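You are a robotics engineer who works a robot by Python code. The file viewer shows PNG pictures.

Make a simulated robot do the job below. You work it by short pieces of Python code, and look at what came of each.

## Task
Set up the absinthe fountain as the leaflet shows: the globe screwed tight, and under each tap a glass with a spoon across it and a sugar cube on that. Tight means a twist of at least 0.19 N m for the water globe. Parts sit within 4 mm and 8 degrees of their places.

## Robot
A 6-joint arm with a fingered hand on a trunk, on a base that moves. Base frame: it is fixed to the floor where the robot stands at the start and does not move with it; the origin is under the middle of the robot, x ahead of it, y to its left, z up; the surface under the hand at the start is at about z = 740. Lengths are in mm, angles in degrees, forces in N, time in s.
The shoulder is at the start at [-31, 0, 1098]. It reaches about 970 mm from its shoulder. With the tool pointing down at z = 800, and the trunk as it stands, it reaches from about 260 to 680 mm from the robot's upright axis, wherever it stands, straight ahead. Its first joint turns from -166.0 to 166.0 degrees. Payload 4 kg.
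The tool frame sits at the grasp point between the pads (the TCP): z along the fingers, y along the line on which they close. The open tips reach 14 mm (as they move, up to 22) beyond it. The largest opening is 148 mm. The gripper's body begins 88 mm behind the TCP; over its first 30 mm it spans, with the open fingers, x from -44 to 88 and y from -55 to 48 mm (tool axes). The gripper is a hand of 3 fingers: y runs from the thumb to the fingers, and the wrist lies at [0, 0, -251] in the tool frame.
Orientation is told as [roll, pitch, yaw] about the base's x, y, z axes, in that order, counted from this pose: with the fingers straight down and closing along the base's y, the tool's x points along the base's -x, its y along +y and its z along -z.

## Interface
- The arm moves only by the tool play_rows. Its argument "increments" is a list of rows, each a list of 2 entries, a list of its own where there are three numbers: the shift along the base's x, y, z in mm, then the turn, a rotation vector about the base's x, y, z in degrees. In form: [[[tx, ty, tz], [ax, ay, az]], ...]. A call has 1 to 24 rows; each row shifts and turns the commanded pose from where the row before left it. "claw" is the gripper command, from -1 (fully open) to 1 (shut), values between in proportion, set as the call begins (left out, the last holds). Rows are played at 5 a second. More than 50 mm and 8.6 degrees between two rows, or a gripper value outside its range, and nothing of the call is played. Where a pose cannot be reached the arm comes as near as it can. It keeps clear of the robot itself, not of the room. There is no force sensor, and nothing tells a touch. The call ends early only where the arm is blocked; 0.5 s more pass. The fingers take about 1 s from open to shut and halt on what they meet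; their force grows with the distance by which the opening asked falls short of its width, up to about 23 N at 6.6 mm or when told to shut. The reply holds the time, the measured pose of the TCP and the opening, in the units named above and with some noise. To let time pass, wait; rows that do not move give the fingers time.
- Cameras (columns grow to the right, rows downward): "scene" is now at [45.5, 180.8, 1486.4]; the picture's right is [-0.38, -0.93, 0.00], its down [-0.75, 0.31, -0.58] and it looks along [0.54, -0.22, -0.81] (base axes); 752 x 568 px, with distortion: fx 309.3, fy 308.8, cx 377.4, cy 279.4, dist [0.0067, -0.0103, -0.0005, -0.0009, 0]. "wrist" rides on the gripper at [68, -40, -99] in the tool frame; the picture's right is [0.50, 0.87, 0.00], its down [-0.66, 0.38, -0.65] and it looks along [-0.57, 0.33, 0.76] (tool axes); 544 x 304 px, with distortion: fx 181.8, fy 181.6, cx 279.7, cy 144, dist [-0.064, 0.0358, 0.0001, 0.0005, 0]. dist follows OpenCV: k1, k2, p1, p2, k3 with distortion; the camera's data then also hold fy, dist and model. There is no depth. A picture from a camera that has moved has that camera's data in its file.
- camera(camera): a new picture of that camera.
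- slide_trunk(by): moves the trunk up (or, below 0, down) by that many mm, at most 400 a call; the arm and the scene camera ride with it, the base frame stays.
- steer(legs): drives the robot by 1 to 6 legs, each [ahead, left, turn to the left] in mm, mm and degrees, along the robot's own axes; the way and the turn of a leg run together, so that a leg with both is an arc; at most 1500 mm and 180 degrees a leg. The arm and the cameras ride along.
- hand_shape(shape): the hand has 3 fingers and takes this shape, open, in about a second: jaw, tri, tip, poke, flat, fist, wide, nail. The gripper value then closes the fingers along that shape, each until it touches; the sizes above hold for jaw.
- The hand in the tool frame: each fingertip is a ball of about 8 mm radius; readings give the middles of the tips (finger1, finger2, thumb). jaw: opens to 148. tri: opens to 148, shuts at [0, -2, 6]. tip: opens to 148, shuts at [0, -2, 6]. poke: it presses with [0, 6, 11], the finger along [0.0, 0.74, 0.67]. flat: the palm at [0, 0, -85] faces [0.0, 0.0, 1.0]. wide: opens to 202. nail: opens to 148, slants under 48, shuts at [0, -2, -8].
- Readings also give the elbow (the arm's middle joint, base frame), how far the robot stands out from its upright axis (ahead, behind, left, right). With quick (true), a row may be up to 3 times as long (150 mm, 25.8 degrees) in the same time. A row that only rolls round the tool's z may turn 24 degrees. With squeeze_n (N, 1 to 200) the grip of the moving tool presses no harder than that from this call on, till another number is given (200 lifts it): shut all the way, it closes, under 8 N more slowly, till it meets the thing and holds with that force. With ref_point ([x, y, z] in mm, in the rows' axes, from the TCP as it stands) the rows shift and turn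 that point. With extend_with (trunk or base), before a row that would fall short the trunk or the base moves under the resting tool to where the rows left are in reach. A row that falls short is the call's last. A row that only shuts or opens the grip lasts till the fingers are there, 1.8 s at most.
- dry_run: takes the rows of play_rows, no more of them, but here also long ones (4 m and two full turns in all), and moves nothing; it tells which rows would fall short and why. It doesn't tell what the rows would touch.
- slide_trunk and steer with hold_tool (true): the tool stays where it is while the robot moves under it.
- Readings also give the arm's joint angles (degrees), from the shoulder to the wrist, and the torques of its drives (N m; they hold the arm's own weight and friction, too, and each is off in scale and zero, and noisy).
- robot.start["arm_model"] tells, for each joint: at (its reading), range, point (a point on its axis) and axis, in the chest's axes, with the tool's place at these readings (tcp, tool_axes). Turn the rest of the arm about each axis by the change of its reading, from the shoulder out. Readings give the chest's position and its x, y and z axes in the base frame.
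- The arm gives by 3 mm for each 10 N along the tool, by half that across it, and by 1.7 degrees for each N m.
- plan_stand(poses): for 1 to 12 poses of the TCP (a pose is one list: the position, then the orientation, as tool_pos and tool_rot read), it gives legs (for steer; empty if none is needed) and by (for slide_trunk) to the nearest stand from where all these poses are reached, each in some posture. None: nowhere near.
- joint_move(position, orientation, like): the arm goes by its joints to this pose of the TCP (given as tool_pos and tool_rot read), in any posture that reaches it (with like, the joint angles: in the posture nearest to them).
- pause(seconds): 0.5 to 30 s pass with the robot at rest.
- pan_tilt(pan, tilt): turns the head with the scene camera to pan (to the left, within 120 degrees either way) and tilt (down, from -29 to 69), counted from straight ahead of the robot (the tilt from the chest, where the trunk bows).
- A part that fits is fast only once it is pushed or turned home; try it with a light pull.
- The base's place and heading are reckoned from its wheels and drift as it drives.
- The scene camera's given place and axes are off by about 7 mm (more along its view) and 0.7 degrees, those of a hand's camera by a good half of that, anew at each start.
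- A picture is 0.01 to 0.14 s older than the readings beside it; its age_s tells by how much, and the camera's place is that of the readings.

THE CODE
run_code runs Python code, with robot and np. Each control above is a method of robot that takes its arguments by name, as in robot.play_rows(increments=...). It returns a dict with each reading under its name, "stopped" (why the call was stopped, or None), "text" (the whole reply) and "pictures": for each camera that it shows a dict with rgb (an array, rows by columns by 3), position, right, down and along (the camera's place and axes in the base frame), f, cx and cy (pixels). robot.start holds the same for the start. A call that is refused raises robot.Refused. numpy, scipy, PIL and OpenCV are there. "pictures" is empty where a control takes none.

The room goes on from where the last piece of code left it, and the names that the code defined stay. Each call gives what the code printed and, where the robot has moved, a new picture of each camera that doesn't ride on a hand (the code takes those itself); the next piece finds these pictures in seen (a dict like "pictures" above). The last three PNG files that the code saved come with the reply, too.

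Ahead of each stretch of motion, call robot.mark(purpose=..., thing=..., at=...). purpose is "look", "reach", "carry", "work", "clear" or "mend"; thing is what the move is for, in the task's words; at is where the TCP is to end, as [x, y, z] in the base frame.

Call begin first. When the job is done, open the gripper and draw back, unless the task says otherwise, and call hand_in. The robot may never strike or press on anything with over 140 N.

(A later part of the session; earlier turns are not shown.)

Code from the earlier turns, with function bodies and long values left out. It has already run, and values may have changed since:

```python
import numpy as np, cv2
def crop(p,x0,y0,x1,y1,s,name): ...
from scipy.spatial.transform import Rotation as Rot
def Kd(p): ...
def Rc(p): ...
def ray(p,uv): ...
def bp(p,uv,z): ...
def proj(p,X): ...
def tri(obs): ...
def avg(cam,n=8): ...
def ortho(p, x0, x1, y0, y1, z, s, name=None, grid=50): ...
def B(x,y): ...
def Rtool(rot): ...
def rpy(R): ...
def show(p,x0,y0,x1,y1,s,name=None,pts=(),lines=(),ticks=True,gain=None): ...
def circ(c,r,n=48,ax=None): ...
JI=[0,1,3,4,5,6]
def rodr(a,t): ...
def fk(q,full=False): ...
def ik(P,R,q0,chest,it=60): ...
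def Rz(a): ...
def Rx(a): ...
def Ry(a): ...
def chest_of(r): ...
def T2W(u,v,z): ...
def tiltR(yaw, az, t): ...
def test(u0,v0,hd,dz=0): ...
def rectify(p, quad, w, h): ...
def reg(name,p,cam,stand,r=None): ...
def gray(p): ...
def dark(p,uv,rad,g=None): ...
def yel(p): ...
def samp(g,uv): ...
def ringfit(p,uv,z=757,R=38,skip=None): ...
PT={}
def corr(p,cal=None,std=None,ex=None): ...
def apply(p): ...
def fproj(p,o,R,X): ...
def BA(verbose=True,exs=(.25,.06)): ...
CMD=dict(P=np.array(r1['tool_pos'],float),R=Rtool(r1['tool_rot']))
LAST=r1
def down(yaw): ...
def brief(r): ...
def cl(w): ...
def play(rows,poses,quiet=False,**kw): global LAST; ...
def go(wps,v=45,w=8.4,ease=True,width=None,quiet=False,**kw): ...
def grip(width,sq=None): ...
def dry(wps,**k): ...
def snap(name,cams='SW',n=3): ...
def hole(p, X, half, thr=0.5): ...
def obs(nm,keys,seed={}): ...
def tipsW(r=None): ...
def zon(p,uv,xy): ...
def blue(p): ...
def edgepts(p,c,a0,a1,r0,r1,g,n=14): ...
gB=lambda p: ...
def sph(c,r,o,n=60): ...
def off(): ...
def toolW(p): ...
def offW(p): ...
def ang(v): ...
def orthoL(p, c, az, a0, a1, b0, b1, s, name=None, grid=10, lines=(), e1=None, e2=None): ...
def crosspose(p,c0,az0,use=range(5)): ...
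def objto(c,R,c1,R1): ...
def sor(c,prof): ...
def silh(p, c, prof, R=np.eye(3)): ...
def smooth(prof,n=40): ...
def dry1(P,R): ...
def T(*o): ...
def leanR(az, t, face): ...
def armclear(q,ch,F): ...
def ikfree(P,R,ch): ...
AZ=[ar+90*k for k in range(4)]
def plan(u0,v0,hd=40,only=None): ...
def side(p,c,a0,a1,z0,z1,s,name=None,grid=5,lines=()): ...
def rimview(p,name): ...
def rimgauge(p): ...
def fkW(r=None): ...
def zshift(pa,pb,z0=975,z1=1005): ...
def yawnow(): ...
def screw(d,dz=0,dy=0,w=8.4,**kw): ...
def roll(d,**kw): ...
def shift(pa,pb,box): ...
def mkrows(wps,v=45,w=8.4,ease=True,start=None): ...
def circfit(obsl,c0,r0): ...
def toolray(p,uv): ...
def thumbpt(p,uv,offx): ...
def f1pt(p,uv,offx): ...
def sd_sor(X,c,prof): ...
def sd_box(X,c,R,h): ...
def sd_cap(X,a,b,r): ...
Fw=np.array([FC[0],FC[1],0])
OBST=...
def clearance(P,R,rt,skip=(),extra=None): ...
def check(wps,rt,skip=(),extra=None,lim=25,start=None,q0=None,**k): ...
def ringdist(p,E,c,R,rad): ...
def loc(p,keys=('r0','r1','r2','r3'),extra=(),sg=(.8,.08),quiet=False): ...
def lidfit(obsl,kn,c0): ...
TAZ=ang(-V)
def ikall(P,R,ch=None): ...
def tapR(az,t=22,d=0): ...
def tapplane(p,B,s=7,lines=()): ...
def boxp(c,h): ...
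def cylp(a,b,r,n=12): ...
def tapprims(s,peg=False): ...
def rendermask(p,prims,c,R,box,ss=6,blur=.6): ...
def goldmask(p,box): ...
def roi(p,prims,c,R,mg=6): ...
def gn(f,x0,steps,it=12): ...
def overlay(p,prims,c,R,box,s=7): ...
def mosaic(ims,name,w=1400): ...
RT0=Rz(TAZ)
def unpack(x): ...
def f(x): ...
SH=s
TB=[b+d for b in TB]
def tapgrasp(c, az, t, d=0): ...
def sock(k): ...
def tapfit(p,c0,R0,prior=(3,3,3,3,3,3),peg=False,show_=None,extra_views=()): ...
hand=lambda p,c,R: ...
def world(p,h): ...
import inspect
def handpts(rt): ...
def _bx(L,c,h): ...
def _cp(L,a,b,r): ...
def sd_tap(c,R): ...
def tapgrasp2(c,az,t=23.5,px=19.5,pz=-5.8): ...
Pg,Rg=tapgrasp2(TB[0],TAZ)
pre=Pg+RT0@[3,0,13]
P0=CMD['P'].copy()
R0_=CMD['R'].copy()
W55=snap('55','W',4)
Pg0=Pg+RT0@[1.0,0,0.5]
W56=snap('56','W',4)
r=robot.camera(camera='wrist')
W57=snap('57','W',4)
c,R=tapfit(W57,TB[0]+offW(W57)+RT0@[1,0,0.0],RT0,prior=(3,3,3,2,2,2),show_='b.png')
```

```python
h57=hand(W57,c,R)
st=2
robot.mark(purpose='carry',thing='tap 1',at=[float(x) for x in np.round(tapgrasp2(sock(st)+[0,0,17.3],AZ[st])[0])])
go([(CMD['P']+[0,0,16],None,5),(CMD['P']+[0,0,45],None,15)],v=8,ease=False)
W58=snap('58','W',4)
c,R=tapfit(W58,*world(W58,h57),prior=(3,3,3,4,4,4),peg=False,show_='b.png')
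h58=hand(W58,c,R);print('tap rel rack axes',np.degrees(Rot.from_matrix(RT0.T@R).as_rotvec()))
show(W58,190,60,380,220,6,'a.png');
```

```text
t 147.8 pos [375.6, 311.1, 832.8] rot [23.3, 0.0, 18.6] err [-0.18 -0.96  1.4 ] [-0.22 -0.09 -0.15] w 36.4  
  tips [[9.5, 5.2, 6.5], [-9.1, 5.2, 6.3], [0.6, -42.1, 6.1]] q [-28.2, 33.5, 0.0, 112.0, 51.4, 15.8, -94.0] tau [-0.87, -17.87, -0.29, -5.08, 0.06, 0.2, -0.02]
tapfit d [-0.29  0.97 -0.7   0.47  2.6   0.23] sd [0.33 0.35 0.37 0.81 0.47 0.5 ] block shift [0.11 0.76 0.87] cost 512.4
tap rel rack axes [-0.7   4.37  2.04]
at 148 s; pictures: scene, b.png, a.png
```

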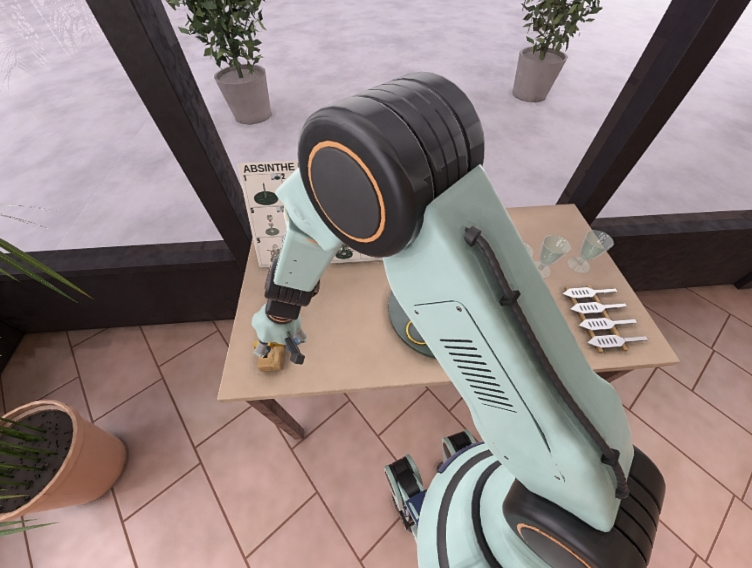

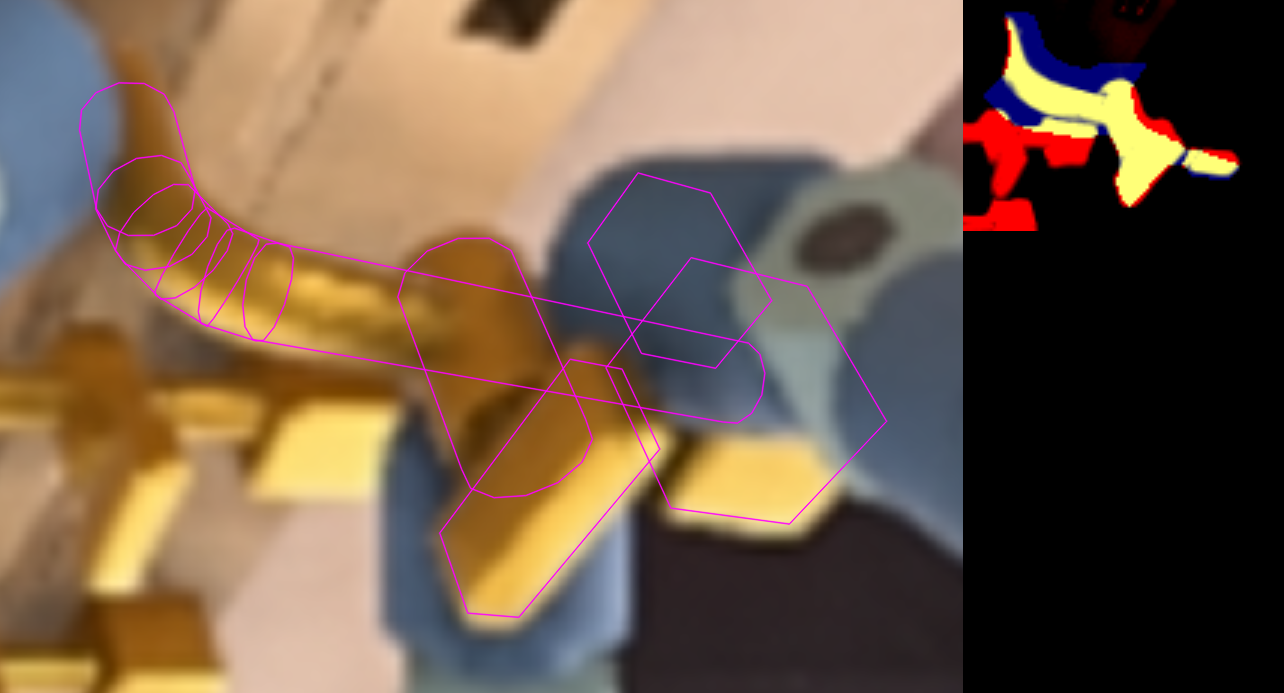

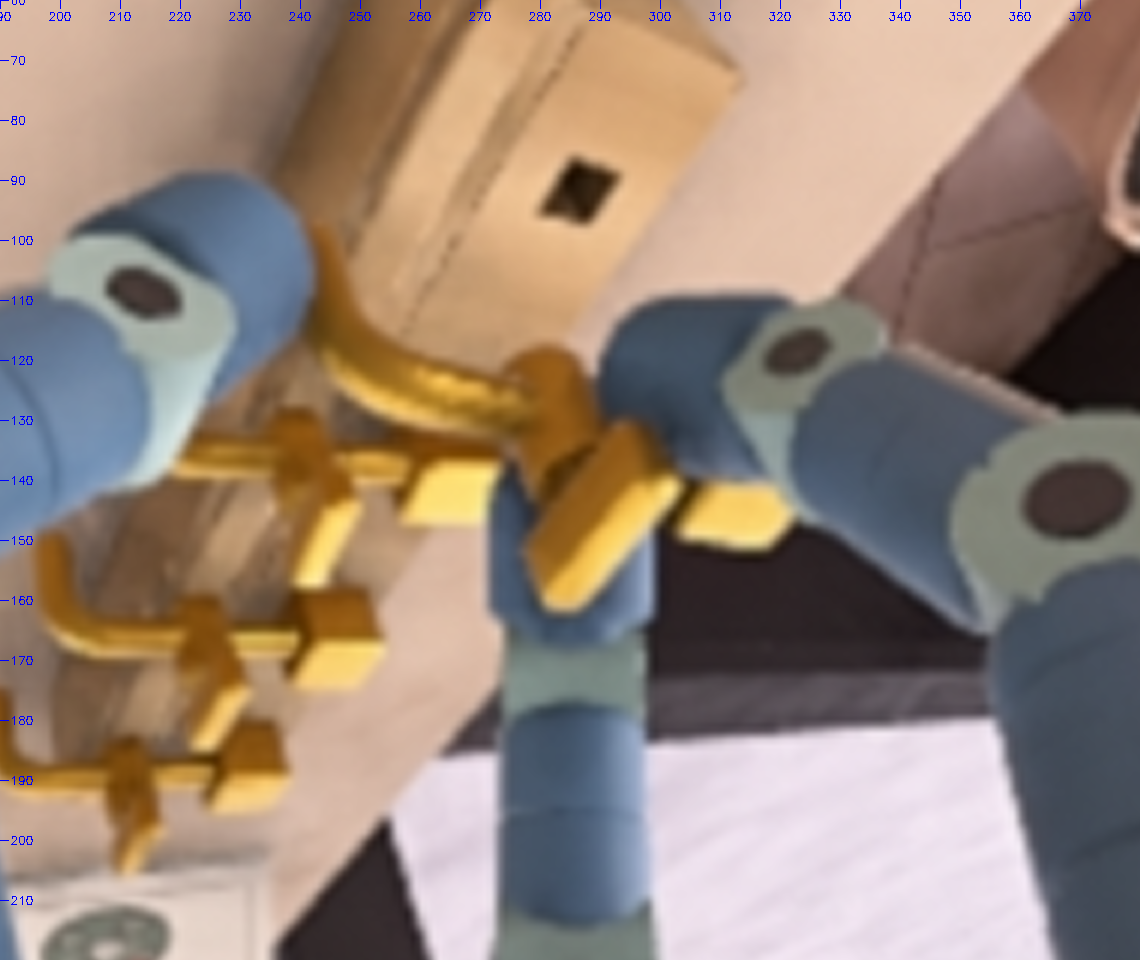

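```python
del OBST['tap0']
# rack hole in the hand frame (peg reference)
def tapheld(h):
    L=np.array([[0,0,-8],[0,0,-20],[0,0,-28],[27,0,-10],[27,0,6],[54,0,-16],[54,0,-26]],float);return h[0]+L@h[1].T,np.array([11,6,6,7,11,4,4.])
def seatpose(h,k,pitch=0,dz=0,dr=0,dl=0):
    Rk=Rz(AZ[k]);Rt=Rk@rodr([0,1,0],np.radians(pitch))
    piv=np.array([0,0,-24.])
    c1=sock(k)+[0,0,17.3+dz]+piv+Rk@[dr,dl,0]-Rt@piv
    Rh=Rt@h[1].T;return c1-Rh@h[0],Rh
Ps,Rs=seatpose(h58,st,2.5);print(Ps,rpy(Rs),np.degrees(np.arccos(-Rs[2,2])))
print({k:(round(float(v[0]),1),str(v[1])) for k,v in clearance(Ps,Rs,[11,11,42]).items() if v[0]<25})
def pol(az,r,z): return np.array([Fw[0]+r*np.cos(np.radians(az)),Fw[1]+r*np.sin(np.radians(az)),z])
def slerp(R0,R1,t): return Rot.from_rotvec(t*Rot.from_matrix(R1@R0.T).as_rotvec()).as_matrix()@R0
Rc=CMD['R'].copy()
pre=seatpose(h58,st,2.5,32,4)[0]
wps=[(CMD['P']+[8,-30,45],slerp(Rc,Rs,.05)),(pol(150,240,975),slerp(Rc,Rs,.45)),(pol(185,175,1000),slerp(Rc,Rs,.7)),(pol(222,135,1003),slerp(Rc,Rs,.93)),(pol(240,100,1001),Rs,22),(pre,Rs,12)]
check(wps,[11,11,42],extra=tapheld(h58),lim=60);dry(wps)
```

```text
[ 587.96 -125.88  964.72] [ 21.55  -0.64 -28.47] 21.561943503599352
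{'globe': (6.7, 'palm'), 'cross': (5.8, 'f1tip')}
rows 18 ikerr 37.0 armclear 133 qmin [ -28.  -18.  113.   41.   16. -107.] qmax [ 46.  32. 147.  52.  42. -87.] maxstep 3.2
   {'stem': (45.9, 'held', [586.0, -129.0, 997.0]), 'globe': (9.0, 'held', [586.0, -129.0, 997.0]), 'cross': (15.3, 'held', [586.0, -129.0, 997.0]), 'lid': (17.7, 'palm', [586.0, -129.0, 997.0]), 'tap1': (43.2, 'f2tip', [377.0, 305.0, 841.0])}
would fall short: row 8, 9, 10, 11 (row 8: joint 3 at its end (1 is at the shoulder); short by 11.0 mm and 1.0 degrees; another posture of the arm reaches the last pose; with extend_with the robot looks for a place from which the rows are in reach)
fingertips at the last pose, as now bent (base frame): [[581.0, -118.0, 994.0], [597.0, -128.0, 993.0], [569.0, -162.0, 976.0]]
at 148 s; pictures: scene
```

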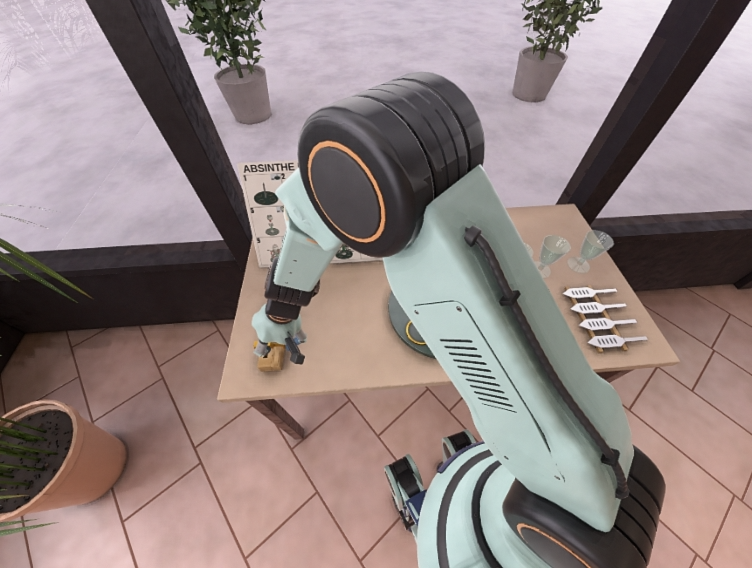

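```python
wps=[(CMD['P']+[14,-25,45],slerp(Rc,Rs,.05)),(pol(140,230,990),slerp(Rc,Rs,.4)),(pol(168,152,1015),slerp(Rc,Rs,.65)),(pol(198,132,1015),slerp(Rc,Rs,.85)),(pol(226,115,1008),Rs,28),(pol(240,92,1002),Rs,18),(pre,Rs,12)]
check(wps,[11,11,42],extra=tapheld(h58),lim=60);dry(wps)
check(wps[:4],[11,11,42],extra=tapheld(h58),lim=60)
```

```text
rows 18 ikerr 0.0 armclear 133 qmin [ -28.  -15.  113.   37.   16. -100.] qmax [ 43.  32. 144.  51.  42. -83.] maxstep 3.1
   {'stem': (45.9, 'held', [586.0, -129.0, 997.0]), 'globe': (9.0, 'held', [586.0, -129.0, 997.0]), 'cross': (15.3, 'held', [586.0, -129.0, 997.0]), 'lid': (17.6, 'palm', [586.0, -129.0, 997.0]), 'tap1': (42.2, 'f2tip', [379.0, 307.0, 841.0])}
would fall short: row 12, 13, 14 (row 12: the arm would meet the robot's body; short by 10.0 mm and 1.0 degrees; another posture of the arm reaches the last pose; with extend_with the robot looks for a place from which the rows are in reach)
fingertips at the last pose, as now bent (base frame): [[581.0, -118.0, 994.0], [597.0, -128.0, 993.0], [569.0, -162.0, 976.0]]
rows 12 ikerr 0.0 armclear 136 qmin [-28. -15. 113.  37.  16. -99.] qmax [ 36.  32. 144.  51.  42. -83.] maxstep 2.6
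   {'globe': (30.7, 'f2prox', [489.0, -78.0, 1015.0]), 'lid': (49.0, 'f2prox', [489.0, -78.0, 1015.0]), 'tap1': (42.2, 'f2tip', [379.0, 306.0, 841.0])}
at 148 s; pictures: scene
```

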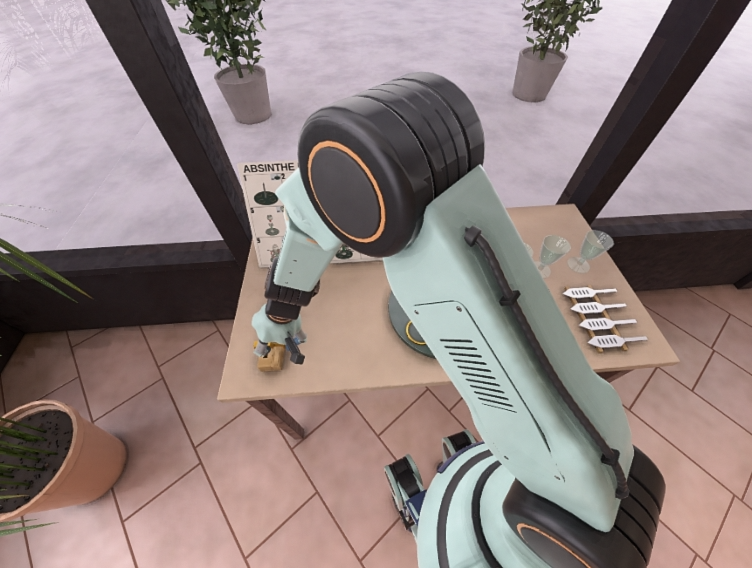

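```python
def qpath(wps,**k):
    rows,poses=mkrows(wps,**k);q=np.array(LAST['joint angles'],float);ch=chest_of(LAST)
    for i,(P,R) in enumerate(poses):
        q,e=ik(P,R,q,ch);print(i+1,np.round(P),np.round(q[JI]),round(e,1))
qpath(wps)
for z in (975,995):
  wps=[(CMD['P']+[14,-25,45],slerp(Rc,Rs,.05)),(pol(140,230,z-30),slerp(Rc,Rs,.4)),(pol(168,150,z),slerp(Rc,Rs,.65)),(pol(198,122,z),slerp(Rc,Rs,.85)),(pol(226,102,z+5),Rs,28),(pol(240,88,1000),Rs,18),(pre,Rs,12)]
  check(wps,[11,11,42],extra=tapheld(h58),lim=60);dry(wps)
```

```text
1 [381. 302. 850.] [-27.  30. 114.  50.  17. -92.] 0.0
2 [392. 277. 882.] [-25.  24. 118.  45.  18. -87.] 0.0
3 [403. 241. 903.] [-22.  19. 123.  45.  18. -87.] 0.0
4 [413. 205. 923.] [-19.  13. 128.  45.  19. -87.] 0.0
5 [423. 168. 944.] [-14.   7. 132.  43.  21. -86.] 0.0
6 [433. 132. 965.] [-10.   2. 135.  40.  24. -84.] 0.0
7 [443.  95. 986.] [ -4.  -4. 137.  38.  28. -83.] 0.0
8 [453.  55. 997.] [  3.  -8. 140.  38.  31. -85.] 0.0
9 [ 463.   14. 1006.] [ 11. -12. 142.  38.  34. -88.] 0.0
10 [ 472.  -27. 1015.] [ 20. -14. 143.  38.  38. -91.] 0.0
11 [ 485.  -68. 1015.] [ 29. -15. 144.  39.  40. -95.] 0.0
12 [ 500. -105. 1014.] [ 37. -13. 143.  40.  42. -99.] 0.0
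13 [ 520. -123. 1011.] [  40.  -11.  141.   41.   41. -100.] 0.0
14 [ 539. -141. 1008.] [  43.   -8.  139.   42.   41. -100.] 0.0
15 [ 556. -142. 1005.] [  43.   -5.  136.   42.   41. -100.] 0.0
16 [ 573. -140. 1002.] [ 42.  -2. 134.  42.  40. -99.] 0.0
17 [ 582. -133.  999.] [ 41.  -1. 133.  42.  39. -98.] 0.0
18 [ 586. -129.  997.] [ 40.  -0. 132.  42.  39. -98.] 0.0
rows 17 ikerr 0.0 armclear 107 qmin [ -28.   -8.  113.   42.   16. -107.] qmax [ 41.  32. 146.  53.  40. -88.] maxstep 3.1
   {'stem': (45.9, 'held', [586.0, -129.0, 997.0]), 'globe': (9.0, 'held', [586.0, -129.0, 997.0]), 'cross': (11.9, 'held', [563.0, -135.0, 989.0]), 'lid': (17.7, 'palm', [586.0, -129.0, 997.0]), 'tap1': (42.2, 'f2tip', [379.0, 306.0, 841.0])}
every row is in reach
fingertips at the last pose, as now bent (base frame): [[581.0, -118.0, 994.0], [597.0, -128.0, 993.0], [569.0, -162.0, 976.0]]
rows 17 ikerr 0.0 armclear 120 qmin [ -28.  -11.  113.   42.   16. -102.] qmax [ 41.  32. 145.  51.  40. -88.] maxstep 3.0
   {'stem': (45.9, 'held', [586.0, -129.0, 997.0]), 'globe': (9.0, 'held', [586.0, -129.0, 997.0]), 'cross': (15.3, 'held', [586.0, -129.0, 997.0]), 'lid': (17.7, 'palm', [586.0, -129.0, 997.0]), 'tap1': (42.2, 'f2tip', [379.0, 306.0, 841.0])}
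every row is in reach
fingertips at the last pose, as now bent (base frame): [[581.0, -118.0, 994.0], [597.0, -128.0, 993.0], [569.0, -162.0, 976.0]]
at 148 s; pictures: scene
```

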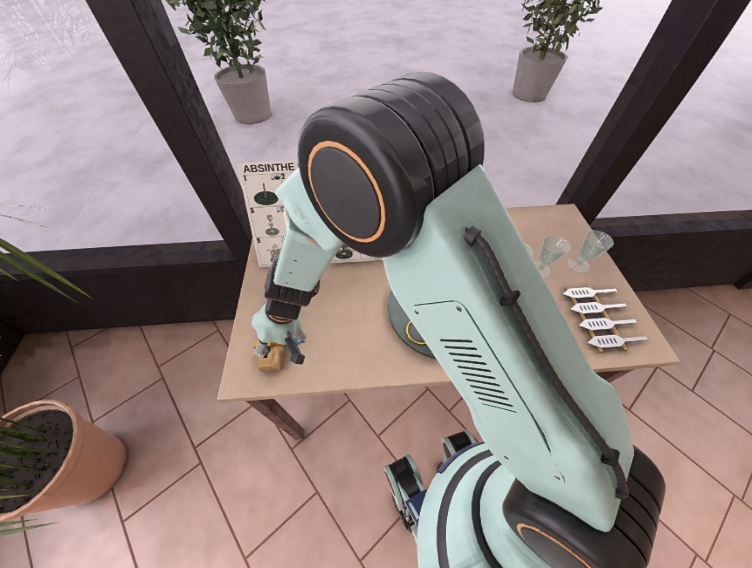

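```python
z=993
wps=[(CMD['P']+[14,-25,45],slerp(Rc,Rs,.05)),(pol(140,230,z-30),slerp(Rc,Rs,.4)),(pol(168,152,z),slerp(Rc,Rs,.65),38),(pol(198,125,z),slerp(Rc,Rs,.85),32),(pol(226,104,z+5),Rs,26),(pol(240,88,1000),Rs,16),(pre,Rs,10)]
check(wps[:5],[11,11,42],extra=tapheld(h58),lim=60)
rows,poses=mkrows(wps);t=robot.dry_run(increments=rows)['text'];print(len(rows),t)
if 'every row is in reach' in t:
    go(wps)
    S59,W59=snap('59',n=4)
    c,R=tapfit(W59,*world(W59,h58),prior=(2,2,2,3,3,3),peg=False,show_='b.png')
    print('tap rel st axes',np.degrees(Rot.from_matrix(Rz(AZ[st]).T@R).as_rotvec()),(c-sock(st))@Rz(AZ[st]))
    sq=lambda k,h=5.25:[sock(k)+Rz(AZ[k])@[a*h,b*h,0] for a,b in [(1,1),(1,-1),(-1,-1),(-1,1),(1,1)]]
    show(W59,170,20,420,230,5,'a.png',lines=[sq(k) for k in range(4)]);
    uv=proj(S59,sock(st));show(S59,uv[0]-50,uv[1]-50,uv[0]+50,uv[1]+40,9,'c.png',lines=[sq(st)])
```

```text
rows 16 ikerr 0.0 armclear 119 qmin [ -28.  -11.  113.   43.   16. -103.] qmax [ 42.  32. 145.  51.  39. -87.] maxstep 6.2
   {'globe': (23.2, 'f2prox', [530.0, -120.0, 996.0]), 'cross': (27.6, 'held', [549.0, -135.0, 998.0]), 'lid': (42.1, 'palm', [549.0, -135.0, 998.0]), 'tap1': (42.2, 'f2tip', [379.0, 306.0, 841.0])}
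19 every row is in reach
fingertips at the last pose, as now bent (base frame): [[581.0, -118.0, 994.0], [597.0, -128.0, 993.0], [569.0, -162.0, 976.0]]
t 152.1 pos [585.5, -130.5, 997.9] rot [21.6, -0.7, -28.8] err [-0.68 -1.06  1.2 ] [ 0.02 -0.07 -0.35] w 35.5  
  tips [[10.0, 4.8, 6.3], [-7.6, 3.5, 6.2], [0.6, -42.1, 6.1]] q [39.9, -0.7, 0.0, 132.6, 42.2, 38.6, -97.7] tau [1.26, -9.98, -0.05, -5.44, 0.17, 0.18, -0.03]
Traceback (most recent call last):
  File "code96", line 7, in <module>
    S59,W59=snap('59',n=4)
            ~~~~^^^^^^^^^^
  File "code8", line 58, in snap
    cam=dict(S='scene',W='wrist')[c];p=avg(cam,n);reg(c+name,p,cam,STAND,LAST);apply(p);out.append(p)
                                                  ~~~^^^^^^^^^^^^^^^^^^^^^^^^^
  File "code7", line 5, in reg
    if 'nom' not in p: p['nom']=(np.array(p['position'],float),Rc(p))
                                                               ~~^^^
TypeError: 'numpy.ndarray' object is not callable
at 152 s; pictures: scene
```

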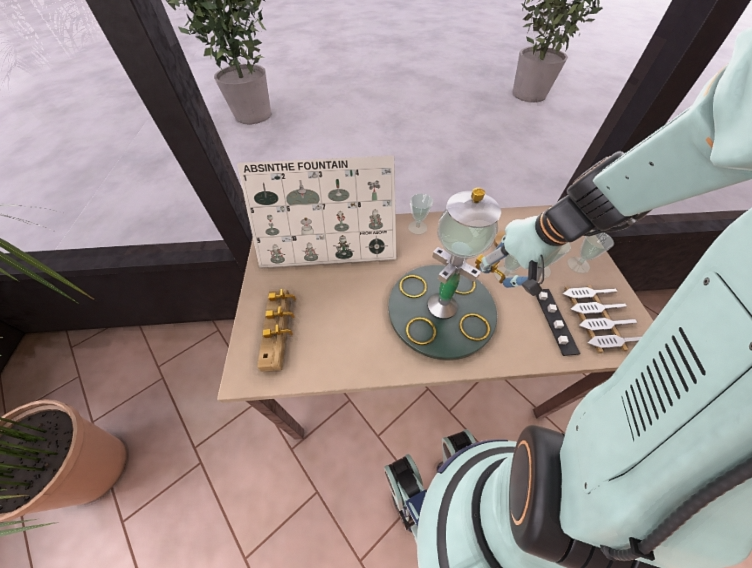

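```python
def Rc(p): return np.array([p['right'],p['down'],p['along']],float).T
print(Rc(W58),W58['nom'][1])
import types,dis
used=set()
def names(co):
    s={i.argval for i in dis.get_instructions(co) if i.opname=='LOAD_GLOBAL'}
    for k in co.co_consts:
        if isinstance(k,types.CodeType): s|=names(k)
    return s
for k,v in list(globals().items()):
    if isinstance(v,types.FunctionType) and v.__code__.co_filename.startswith('code'): used|=names(v.__code__)
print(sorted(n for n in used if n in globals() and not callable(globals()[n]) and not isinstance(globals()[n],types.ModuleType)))
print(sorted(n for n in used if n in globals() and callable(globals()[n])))
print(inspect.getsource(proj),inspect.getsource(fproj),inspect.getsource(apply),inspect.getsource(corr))
```

```text
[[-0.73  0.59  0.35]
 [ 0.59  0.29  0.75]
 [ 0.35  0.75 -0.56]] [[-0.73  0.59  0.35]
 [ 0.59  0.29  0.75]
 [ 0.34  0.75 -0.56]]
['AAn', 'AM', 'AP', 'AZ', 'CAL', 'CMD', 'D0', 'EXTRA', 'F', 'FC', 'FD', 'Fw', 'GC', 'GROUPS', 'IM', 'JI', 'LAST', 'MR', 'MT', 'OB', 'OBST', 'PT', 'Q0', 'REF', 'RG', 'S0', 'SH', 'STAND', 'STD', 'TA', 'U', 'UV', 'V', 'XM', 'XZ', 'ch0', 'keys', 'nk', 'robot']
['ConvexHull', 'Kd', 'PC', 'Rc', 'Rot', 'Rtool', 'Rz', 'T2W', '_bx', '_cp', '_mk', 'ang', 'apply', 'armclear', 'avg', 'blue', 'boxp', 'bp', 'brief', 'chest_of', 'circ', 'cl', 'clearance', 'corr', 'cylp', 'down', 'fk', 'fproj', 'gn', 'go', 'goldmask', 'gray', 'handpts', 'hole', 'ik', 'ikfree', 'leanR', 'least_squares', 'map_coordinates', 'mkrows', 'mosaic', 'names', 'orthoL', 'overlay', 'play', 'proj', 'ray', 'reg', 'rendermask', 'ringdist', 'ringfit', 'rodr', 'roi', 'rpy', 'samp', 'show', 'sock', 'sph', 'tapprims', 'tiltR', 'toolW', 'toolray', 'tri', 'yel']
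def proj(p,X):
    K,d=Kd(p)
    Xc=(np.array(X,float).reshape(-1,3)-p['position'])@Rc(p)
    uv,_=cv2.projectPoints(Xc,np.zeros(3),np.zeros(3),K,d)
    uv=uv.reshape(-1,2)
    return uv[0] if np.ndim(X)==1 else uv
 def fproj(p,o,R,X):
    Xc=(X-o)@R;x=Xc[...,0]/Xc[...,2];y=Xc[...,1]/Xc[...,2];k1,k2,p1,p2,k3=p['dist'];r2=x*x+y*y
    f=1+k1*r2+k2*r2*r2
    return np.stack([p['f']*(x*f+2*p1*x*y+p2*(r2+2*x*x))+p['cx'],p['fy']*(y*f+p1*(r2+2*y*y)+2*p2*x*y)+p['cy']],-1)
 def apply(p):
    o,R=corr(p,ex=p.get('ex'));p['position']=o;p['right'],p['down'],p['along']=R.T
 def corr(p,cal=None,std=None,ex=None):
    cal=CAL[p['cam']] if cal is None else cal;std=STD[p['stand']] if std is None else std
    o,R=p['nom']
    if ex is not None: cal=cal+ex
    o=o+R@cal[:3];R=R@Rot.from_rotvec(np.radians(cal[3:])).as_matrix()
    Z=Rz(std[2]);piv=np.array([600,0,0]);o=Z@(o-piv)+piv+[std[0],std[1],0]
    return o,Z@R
at 152 s; pictures: none, as the robot has not moved
```

```python
S59,W59=snap('59',n=4)
c,R=tapfit(W59,*world(W59,h58),prior=(2,2,2,3,3,3),peg=False,show_='b.png')
print('tap rel st axes',np.degrees(Rot.from_matrix(Rz(AZ[st]).T@R).as_rotvec()),(c-sock(st))@Rz(AZ[st]))
sq=lambda k,h=5.25:[sock(k)+Rz(AZ[k])@[a*h,b*h,0] for a,b in [(1,1),(1,-1),(-1,-1),(-1,1),(1,1)]]
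show(W59,170,20,420,230,5,'a.png',lines=[sq(k) for k in range(4)]);
uv=proj(S59,sock(st));show(S59,uv[0]-40,uv[1]-40,uv[0]+60,uv[1]+40,11,'c.png',lines=[sq(st)]);
```

```text
tapfit d [-0.6   0.73 -1.49  4.2   1.42  0.07] sd [0.32 0.36 0.4  0.68 0.51 0.43] block shift [-0.39  0.07 -0.65] cost 323.9
tap rel st axes [ 4.36  3.96 -0.31] [ 4.55 -0.55 49.32]
at 152 s; pictures: b.png, a.png, c.png
```

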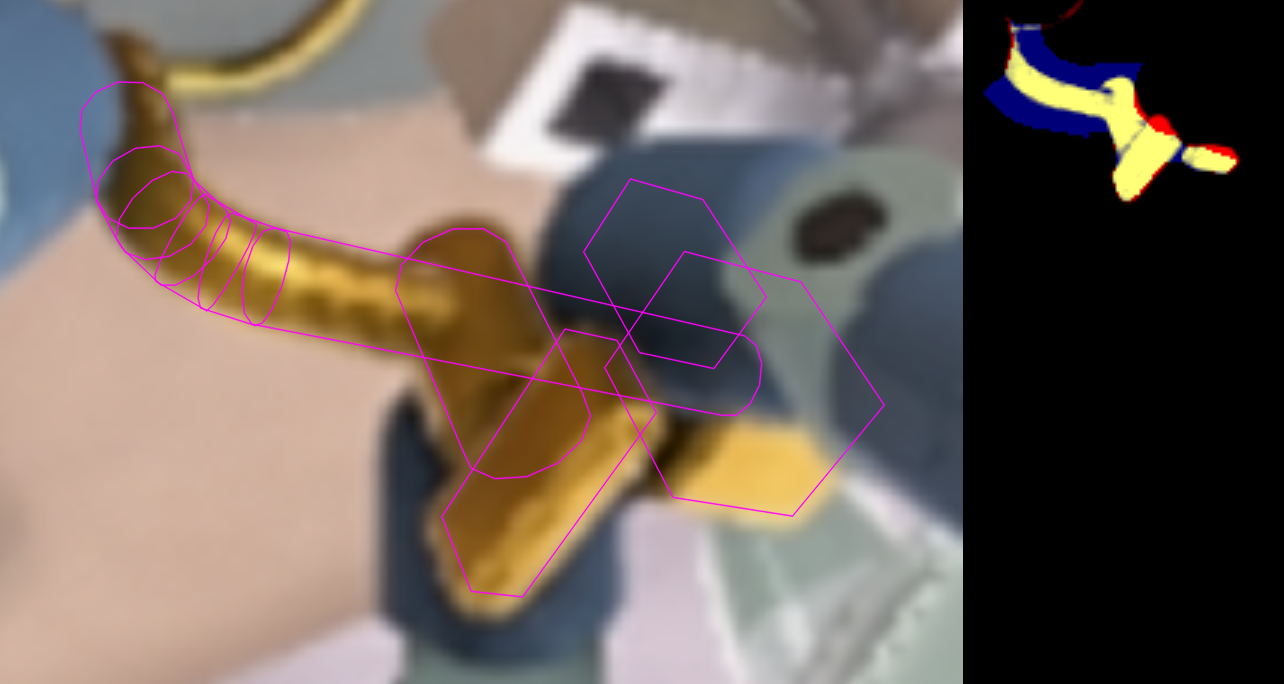

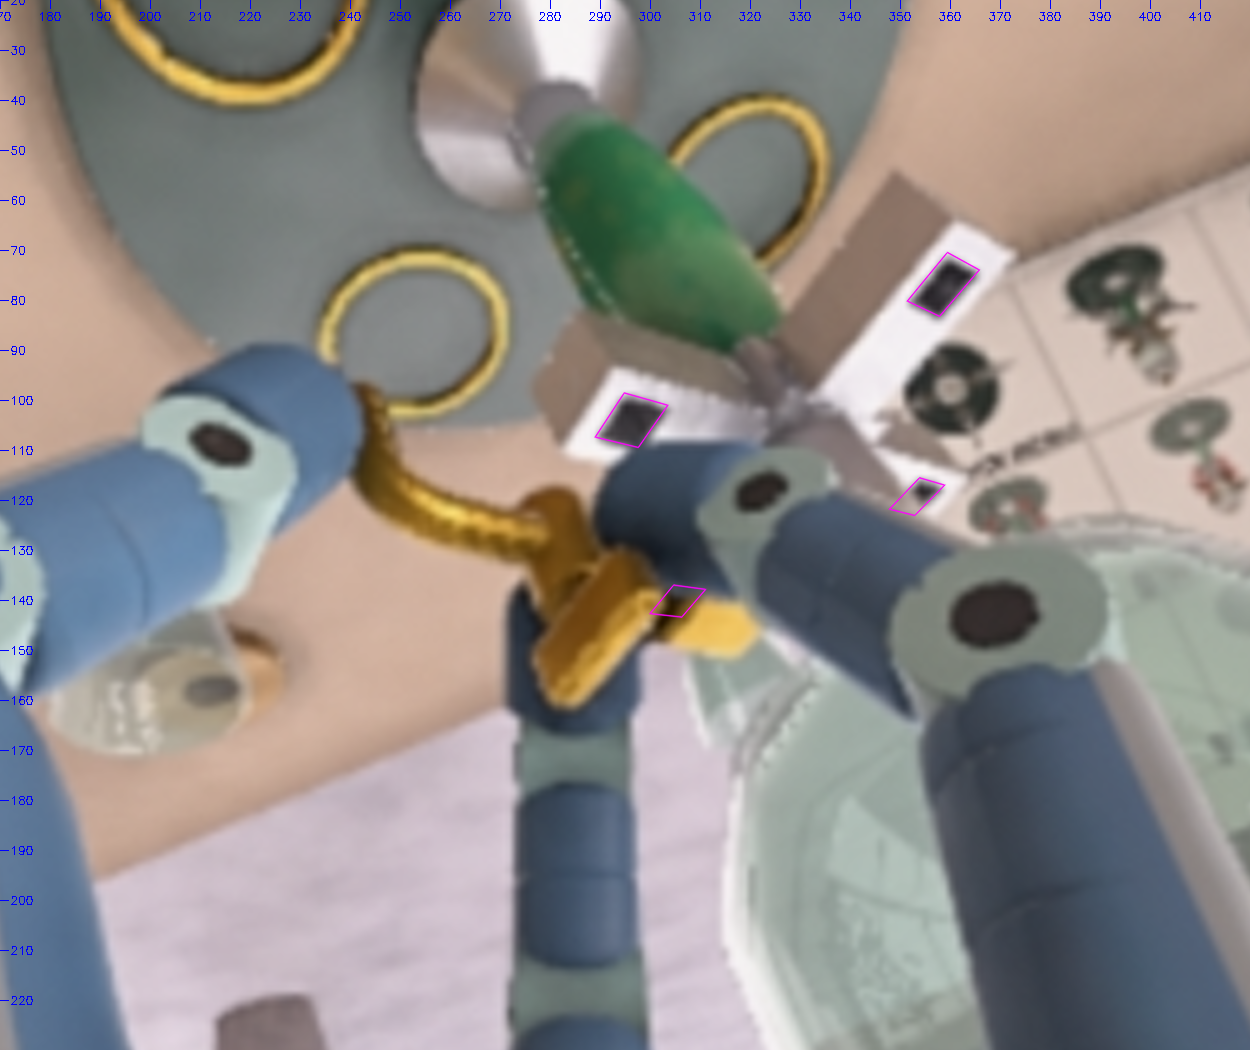

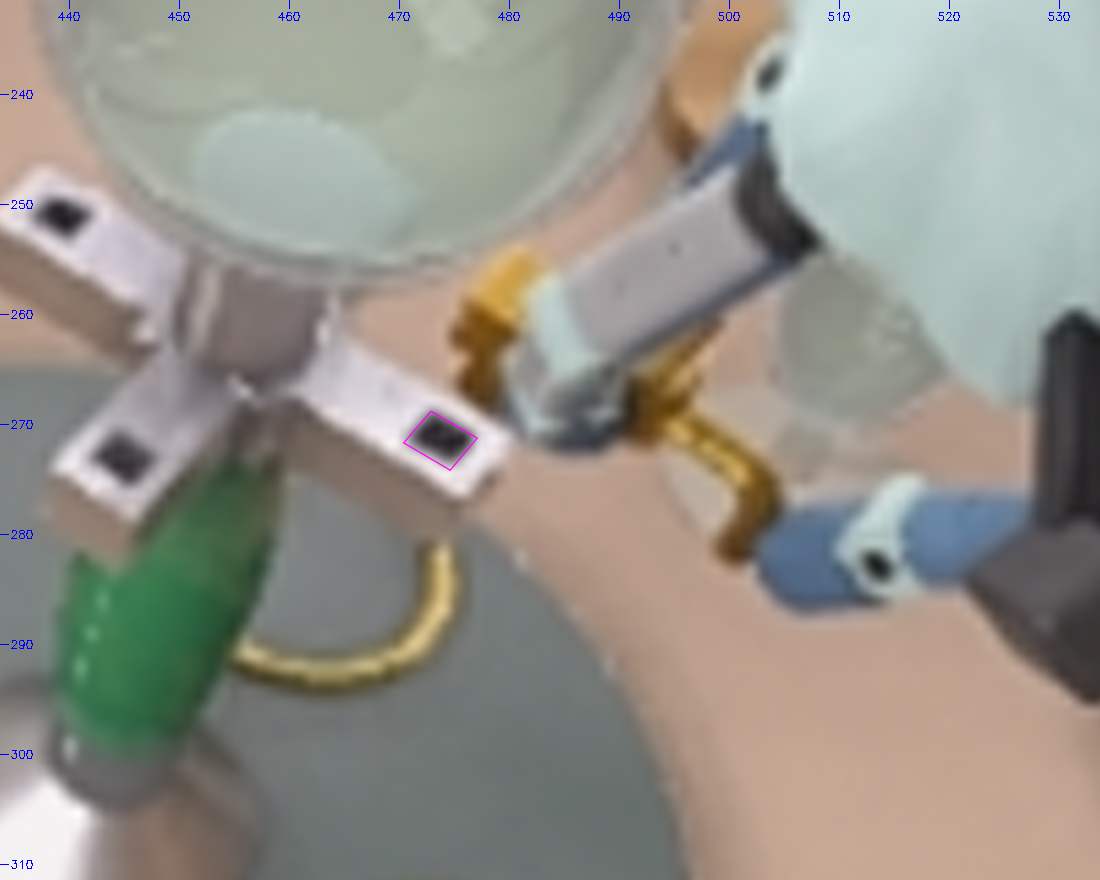

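```python
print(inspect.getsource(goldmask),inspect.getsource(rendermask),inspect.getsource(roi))
def locS(p,ks,quiet=False,rings=('r0','r1','r2','r3')):
    ex=[]
    for k in ks:
        uv,a=hole(p,sock(k),8.5);ex.append((sock(k),uv,.2))
        if not quiet: print('sock',k,uv-proj(p,sock(k)),round(a))
    loc(p,keys=rings,extra=ex)
locS(W59,[2,1]);locS(S59,[0,1,2],rings=('r0','r1','r2'))
def tapfit2(views,c0,R0,prior=(3,3,3,3,3,3),peg=True,show_=None,Wp=None,excl=()):
    pr=tapprims(SH,peg);D=[]
    Wp=Wp or views[0]
    tp_,R_=toolW(Wp);hp,hr,hl=handpts(np.hypot(Wp['tips'][:,0],Wp['tips'][:,1]))
    for q in views:
        bx=roi(q,pr,c0,R0,8);m,ok=goldmask(q,bx);occ=np.zeros(m.shape,np.uint8)
        dc=np.linalg.norm(c0+R0@[27,0,-8]-q['position'])
        for X,r_,l in zip(hp,hr,hl):
            Xw=tp_+R_@X
            if (q['cam']=='wrist' and l[:2] in('f1','f3')) or (q['cam']!='wrist' and (np.linalg.norm(Xw-q['position'])<dc+3 or l[:2]=='f3')):
                S_=proj(q,sph(Xw,r_+1.2,q['position'],20))-bx[:2]
                if np.abs(S_).max()<3000: cv2.fillPoly(occ,[np.round(S_).astype(np.int32)],1)
        # gold rings and other taps behind
        for k in range(4):
            S_=proj(q,circ(PT['r%d'%k],35.6))-bx[:2]
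            if np.abs(S_).max()<3000: cv2.polylines(occ,[np.round(S_).astype(np.int32)],True,1,4)
        for ce,Re in excl:
            occ|=cv2.dilate((rendermask(q,tapprims(SH),ce,Re,bx)>.2).astype(np.uint8),np.ones((3,3),np.uint8))
        ok=ok*(1-occ)
        near=cv2.dilate((rendermask(q,pr,c0,R0,bx)>.3).astype(np.uint8),np.ones((11,11) if q['cam']=='wrist' else (5,5),np.uint8));D.append((q,bx,m,ok*near))
    piv=np.array([35,0,-8.])
    def pose(x):
        R=R0@Rot.from_rotvec(np.radians(x[3:])).as_matrix();return c0+R0@(x[:3]+piv)-R@piv,R
    def f(x):
        c,R=pose(x);return np.concatenate([((rendermask(q,pr,c,R,bx)-m)*w).ravel()*(2 if q['cam']=='wrist' else 3) for q,bx,m,w in D]+[x/np.array(prior)])
    x,r,sd=gn(f,np.zeros(6),np.array([.3,.3,.3,.7,.7,.7]),15);c,R=pose(x)
    print('tapfit d',x,'sd',sd,'cost %.1f'%(r@r))
    if show_:
        ims=[]
        for q,bx,m,w in D:
            s_=7 if q['cam']=='wrist' else 14;ims+=[overlay(q,pr,c,R,bx,s_),cv2.resize(np.dstack([m*255,m*w*255,w*120]).astype(np.uint8),None,fx=s_//2,fy=s_//2)]
        mosaic(ims,show_)
    return c,R
def rel(c,R,k):
    Rk=Rz(AZ[k]);print('angles',np.degrees(Rot.from_matrix(Rk.T@R).as_rotvec()),'block',(c-sock(k))@Rk,'peg tip',(c+R@[0,0,-SH['bh']-SH['pl']]-sock(k))@Rk)
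c,R=tapfit2([W59],c,R,prior=(3,3,3,4,4,4));rel(c,R,st)
c,R=tapfit2([W59,S59],c,R,prior=(3,3,3,4,4,4),show_='a.png');rel(c,R,st)
```

```text
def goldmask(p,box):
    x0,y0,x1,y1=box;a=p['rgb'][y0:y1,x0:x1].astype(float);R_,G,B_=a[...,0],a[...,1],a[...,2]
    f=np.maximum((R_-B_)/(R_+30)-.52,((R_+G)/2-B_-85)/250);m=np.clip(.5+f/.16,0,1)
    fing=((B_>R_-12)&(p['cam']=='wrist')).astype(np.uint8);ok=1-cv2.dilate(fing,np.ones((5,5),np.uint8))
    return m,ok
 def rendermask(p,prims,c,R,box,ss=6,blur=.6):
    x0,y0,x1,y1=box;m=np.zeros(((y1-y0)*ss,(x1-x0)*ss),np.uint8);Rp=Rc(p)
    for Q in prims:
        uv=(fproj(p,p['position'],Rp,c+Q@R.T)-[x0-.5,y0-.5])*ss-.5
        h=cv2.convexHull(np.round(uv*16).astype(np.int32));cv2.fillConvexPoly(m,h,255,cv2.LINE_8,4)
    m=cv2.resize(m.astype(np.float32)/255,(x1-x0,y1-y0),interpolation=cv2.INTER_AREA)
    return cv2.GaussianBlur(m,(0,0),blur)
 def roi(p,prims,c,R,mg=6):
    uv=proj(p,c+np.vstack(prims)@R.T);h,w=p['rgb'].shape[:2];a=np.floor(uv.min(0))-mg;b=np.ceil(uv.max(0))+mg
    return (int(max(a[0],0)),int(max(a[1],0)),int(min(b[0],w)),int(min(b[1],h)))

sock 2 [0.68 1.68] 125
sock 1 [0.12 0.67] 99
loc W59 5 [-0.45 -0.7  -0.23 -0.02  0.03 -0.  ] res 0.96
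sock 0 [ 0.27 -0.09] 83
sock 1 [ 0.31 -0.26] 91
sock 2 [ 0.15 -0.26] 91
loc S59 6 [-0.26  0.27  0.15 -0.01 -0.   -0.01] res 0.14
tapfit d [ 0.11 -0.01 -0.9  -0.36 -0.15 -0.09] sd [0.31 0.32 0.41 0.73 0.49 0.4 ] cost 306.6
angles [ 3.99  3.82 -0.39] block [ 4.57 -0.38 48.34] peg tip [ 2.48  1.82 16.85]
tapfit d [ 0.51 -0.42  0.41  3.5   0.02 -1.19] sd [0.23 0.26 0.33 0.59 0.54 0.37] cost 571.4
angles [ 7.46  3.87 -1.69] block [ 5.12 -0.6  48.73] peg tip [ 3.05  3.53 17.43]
at 152 s; pictures: a.png
```

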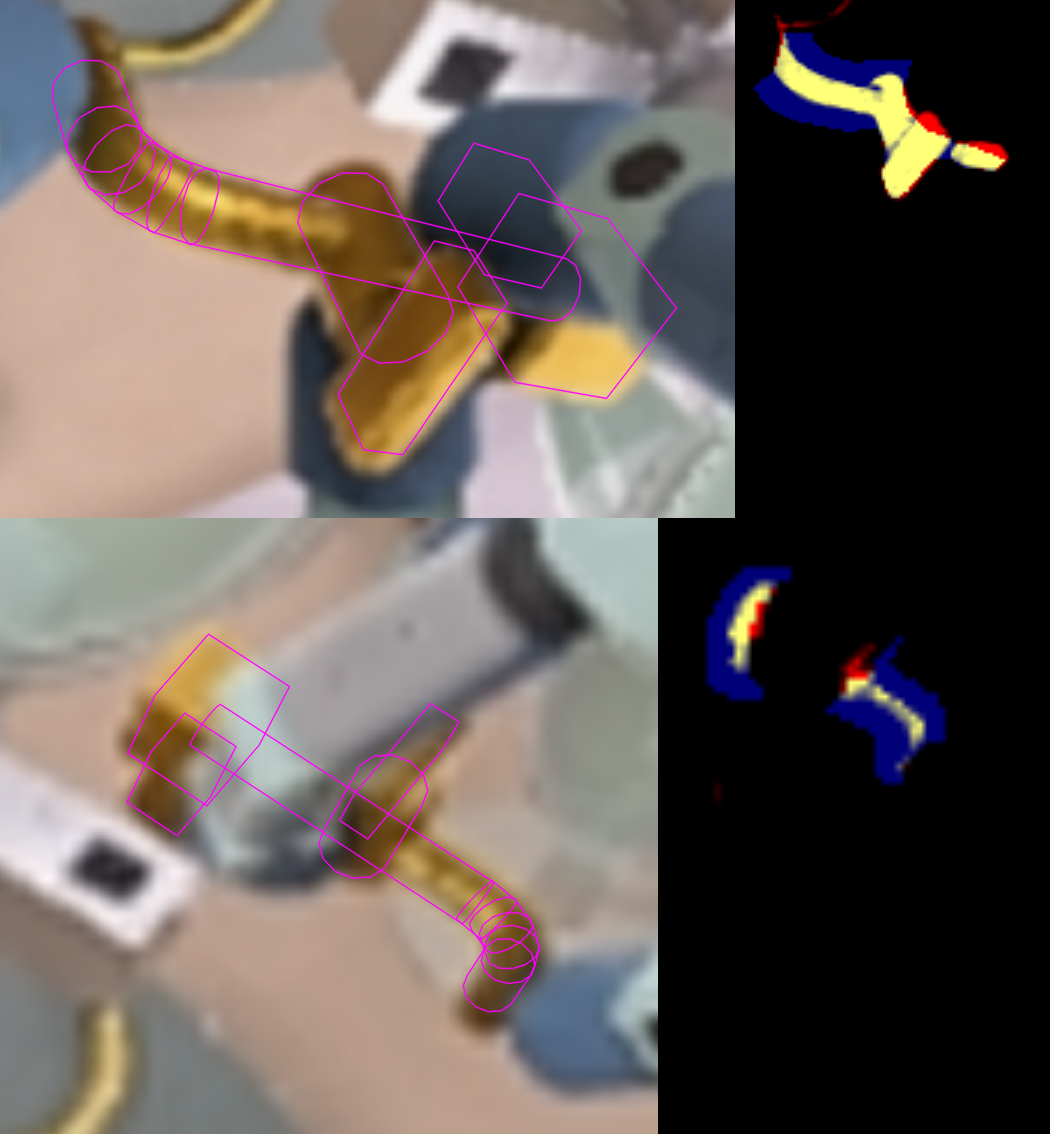

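```python
def goldmask2(p,box):
    x0,y0,x1,y1=box;a=p['rgb'][y0:y1,x0:x1].astype(float);R_,G,B_=a[...,0],a[...,1],a[...,2]
    return (R_-B_)/(R_+10)
bx=(468,248,512,290)
f_=goldmask2(S59,bx)
im1=show(S59,*bx,16,None,ticks=True,gain=(0,220))
im2=cv2.applyColorMap((np.clip(cv2.resize(f_,None,fx=16,fy=16,interpolation=cv2.INTER_CUBIC),0,1)*255).astype(np.uint8),cv2.COLORMAP_TURBO)[...,::-1]
mosaic([im1,im2],'a.png',1420)
bx=(232,88,330,170)
mosaic([show(W58,*bx,7,None),show(W59,*bx,7,None),show(W57,*bx,7,None),show(W55,*bx,7,None)],'b.png')
```

```text
at 152 s; pictures: a.png, b.png
```

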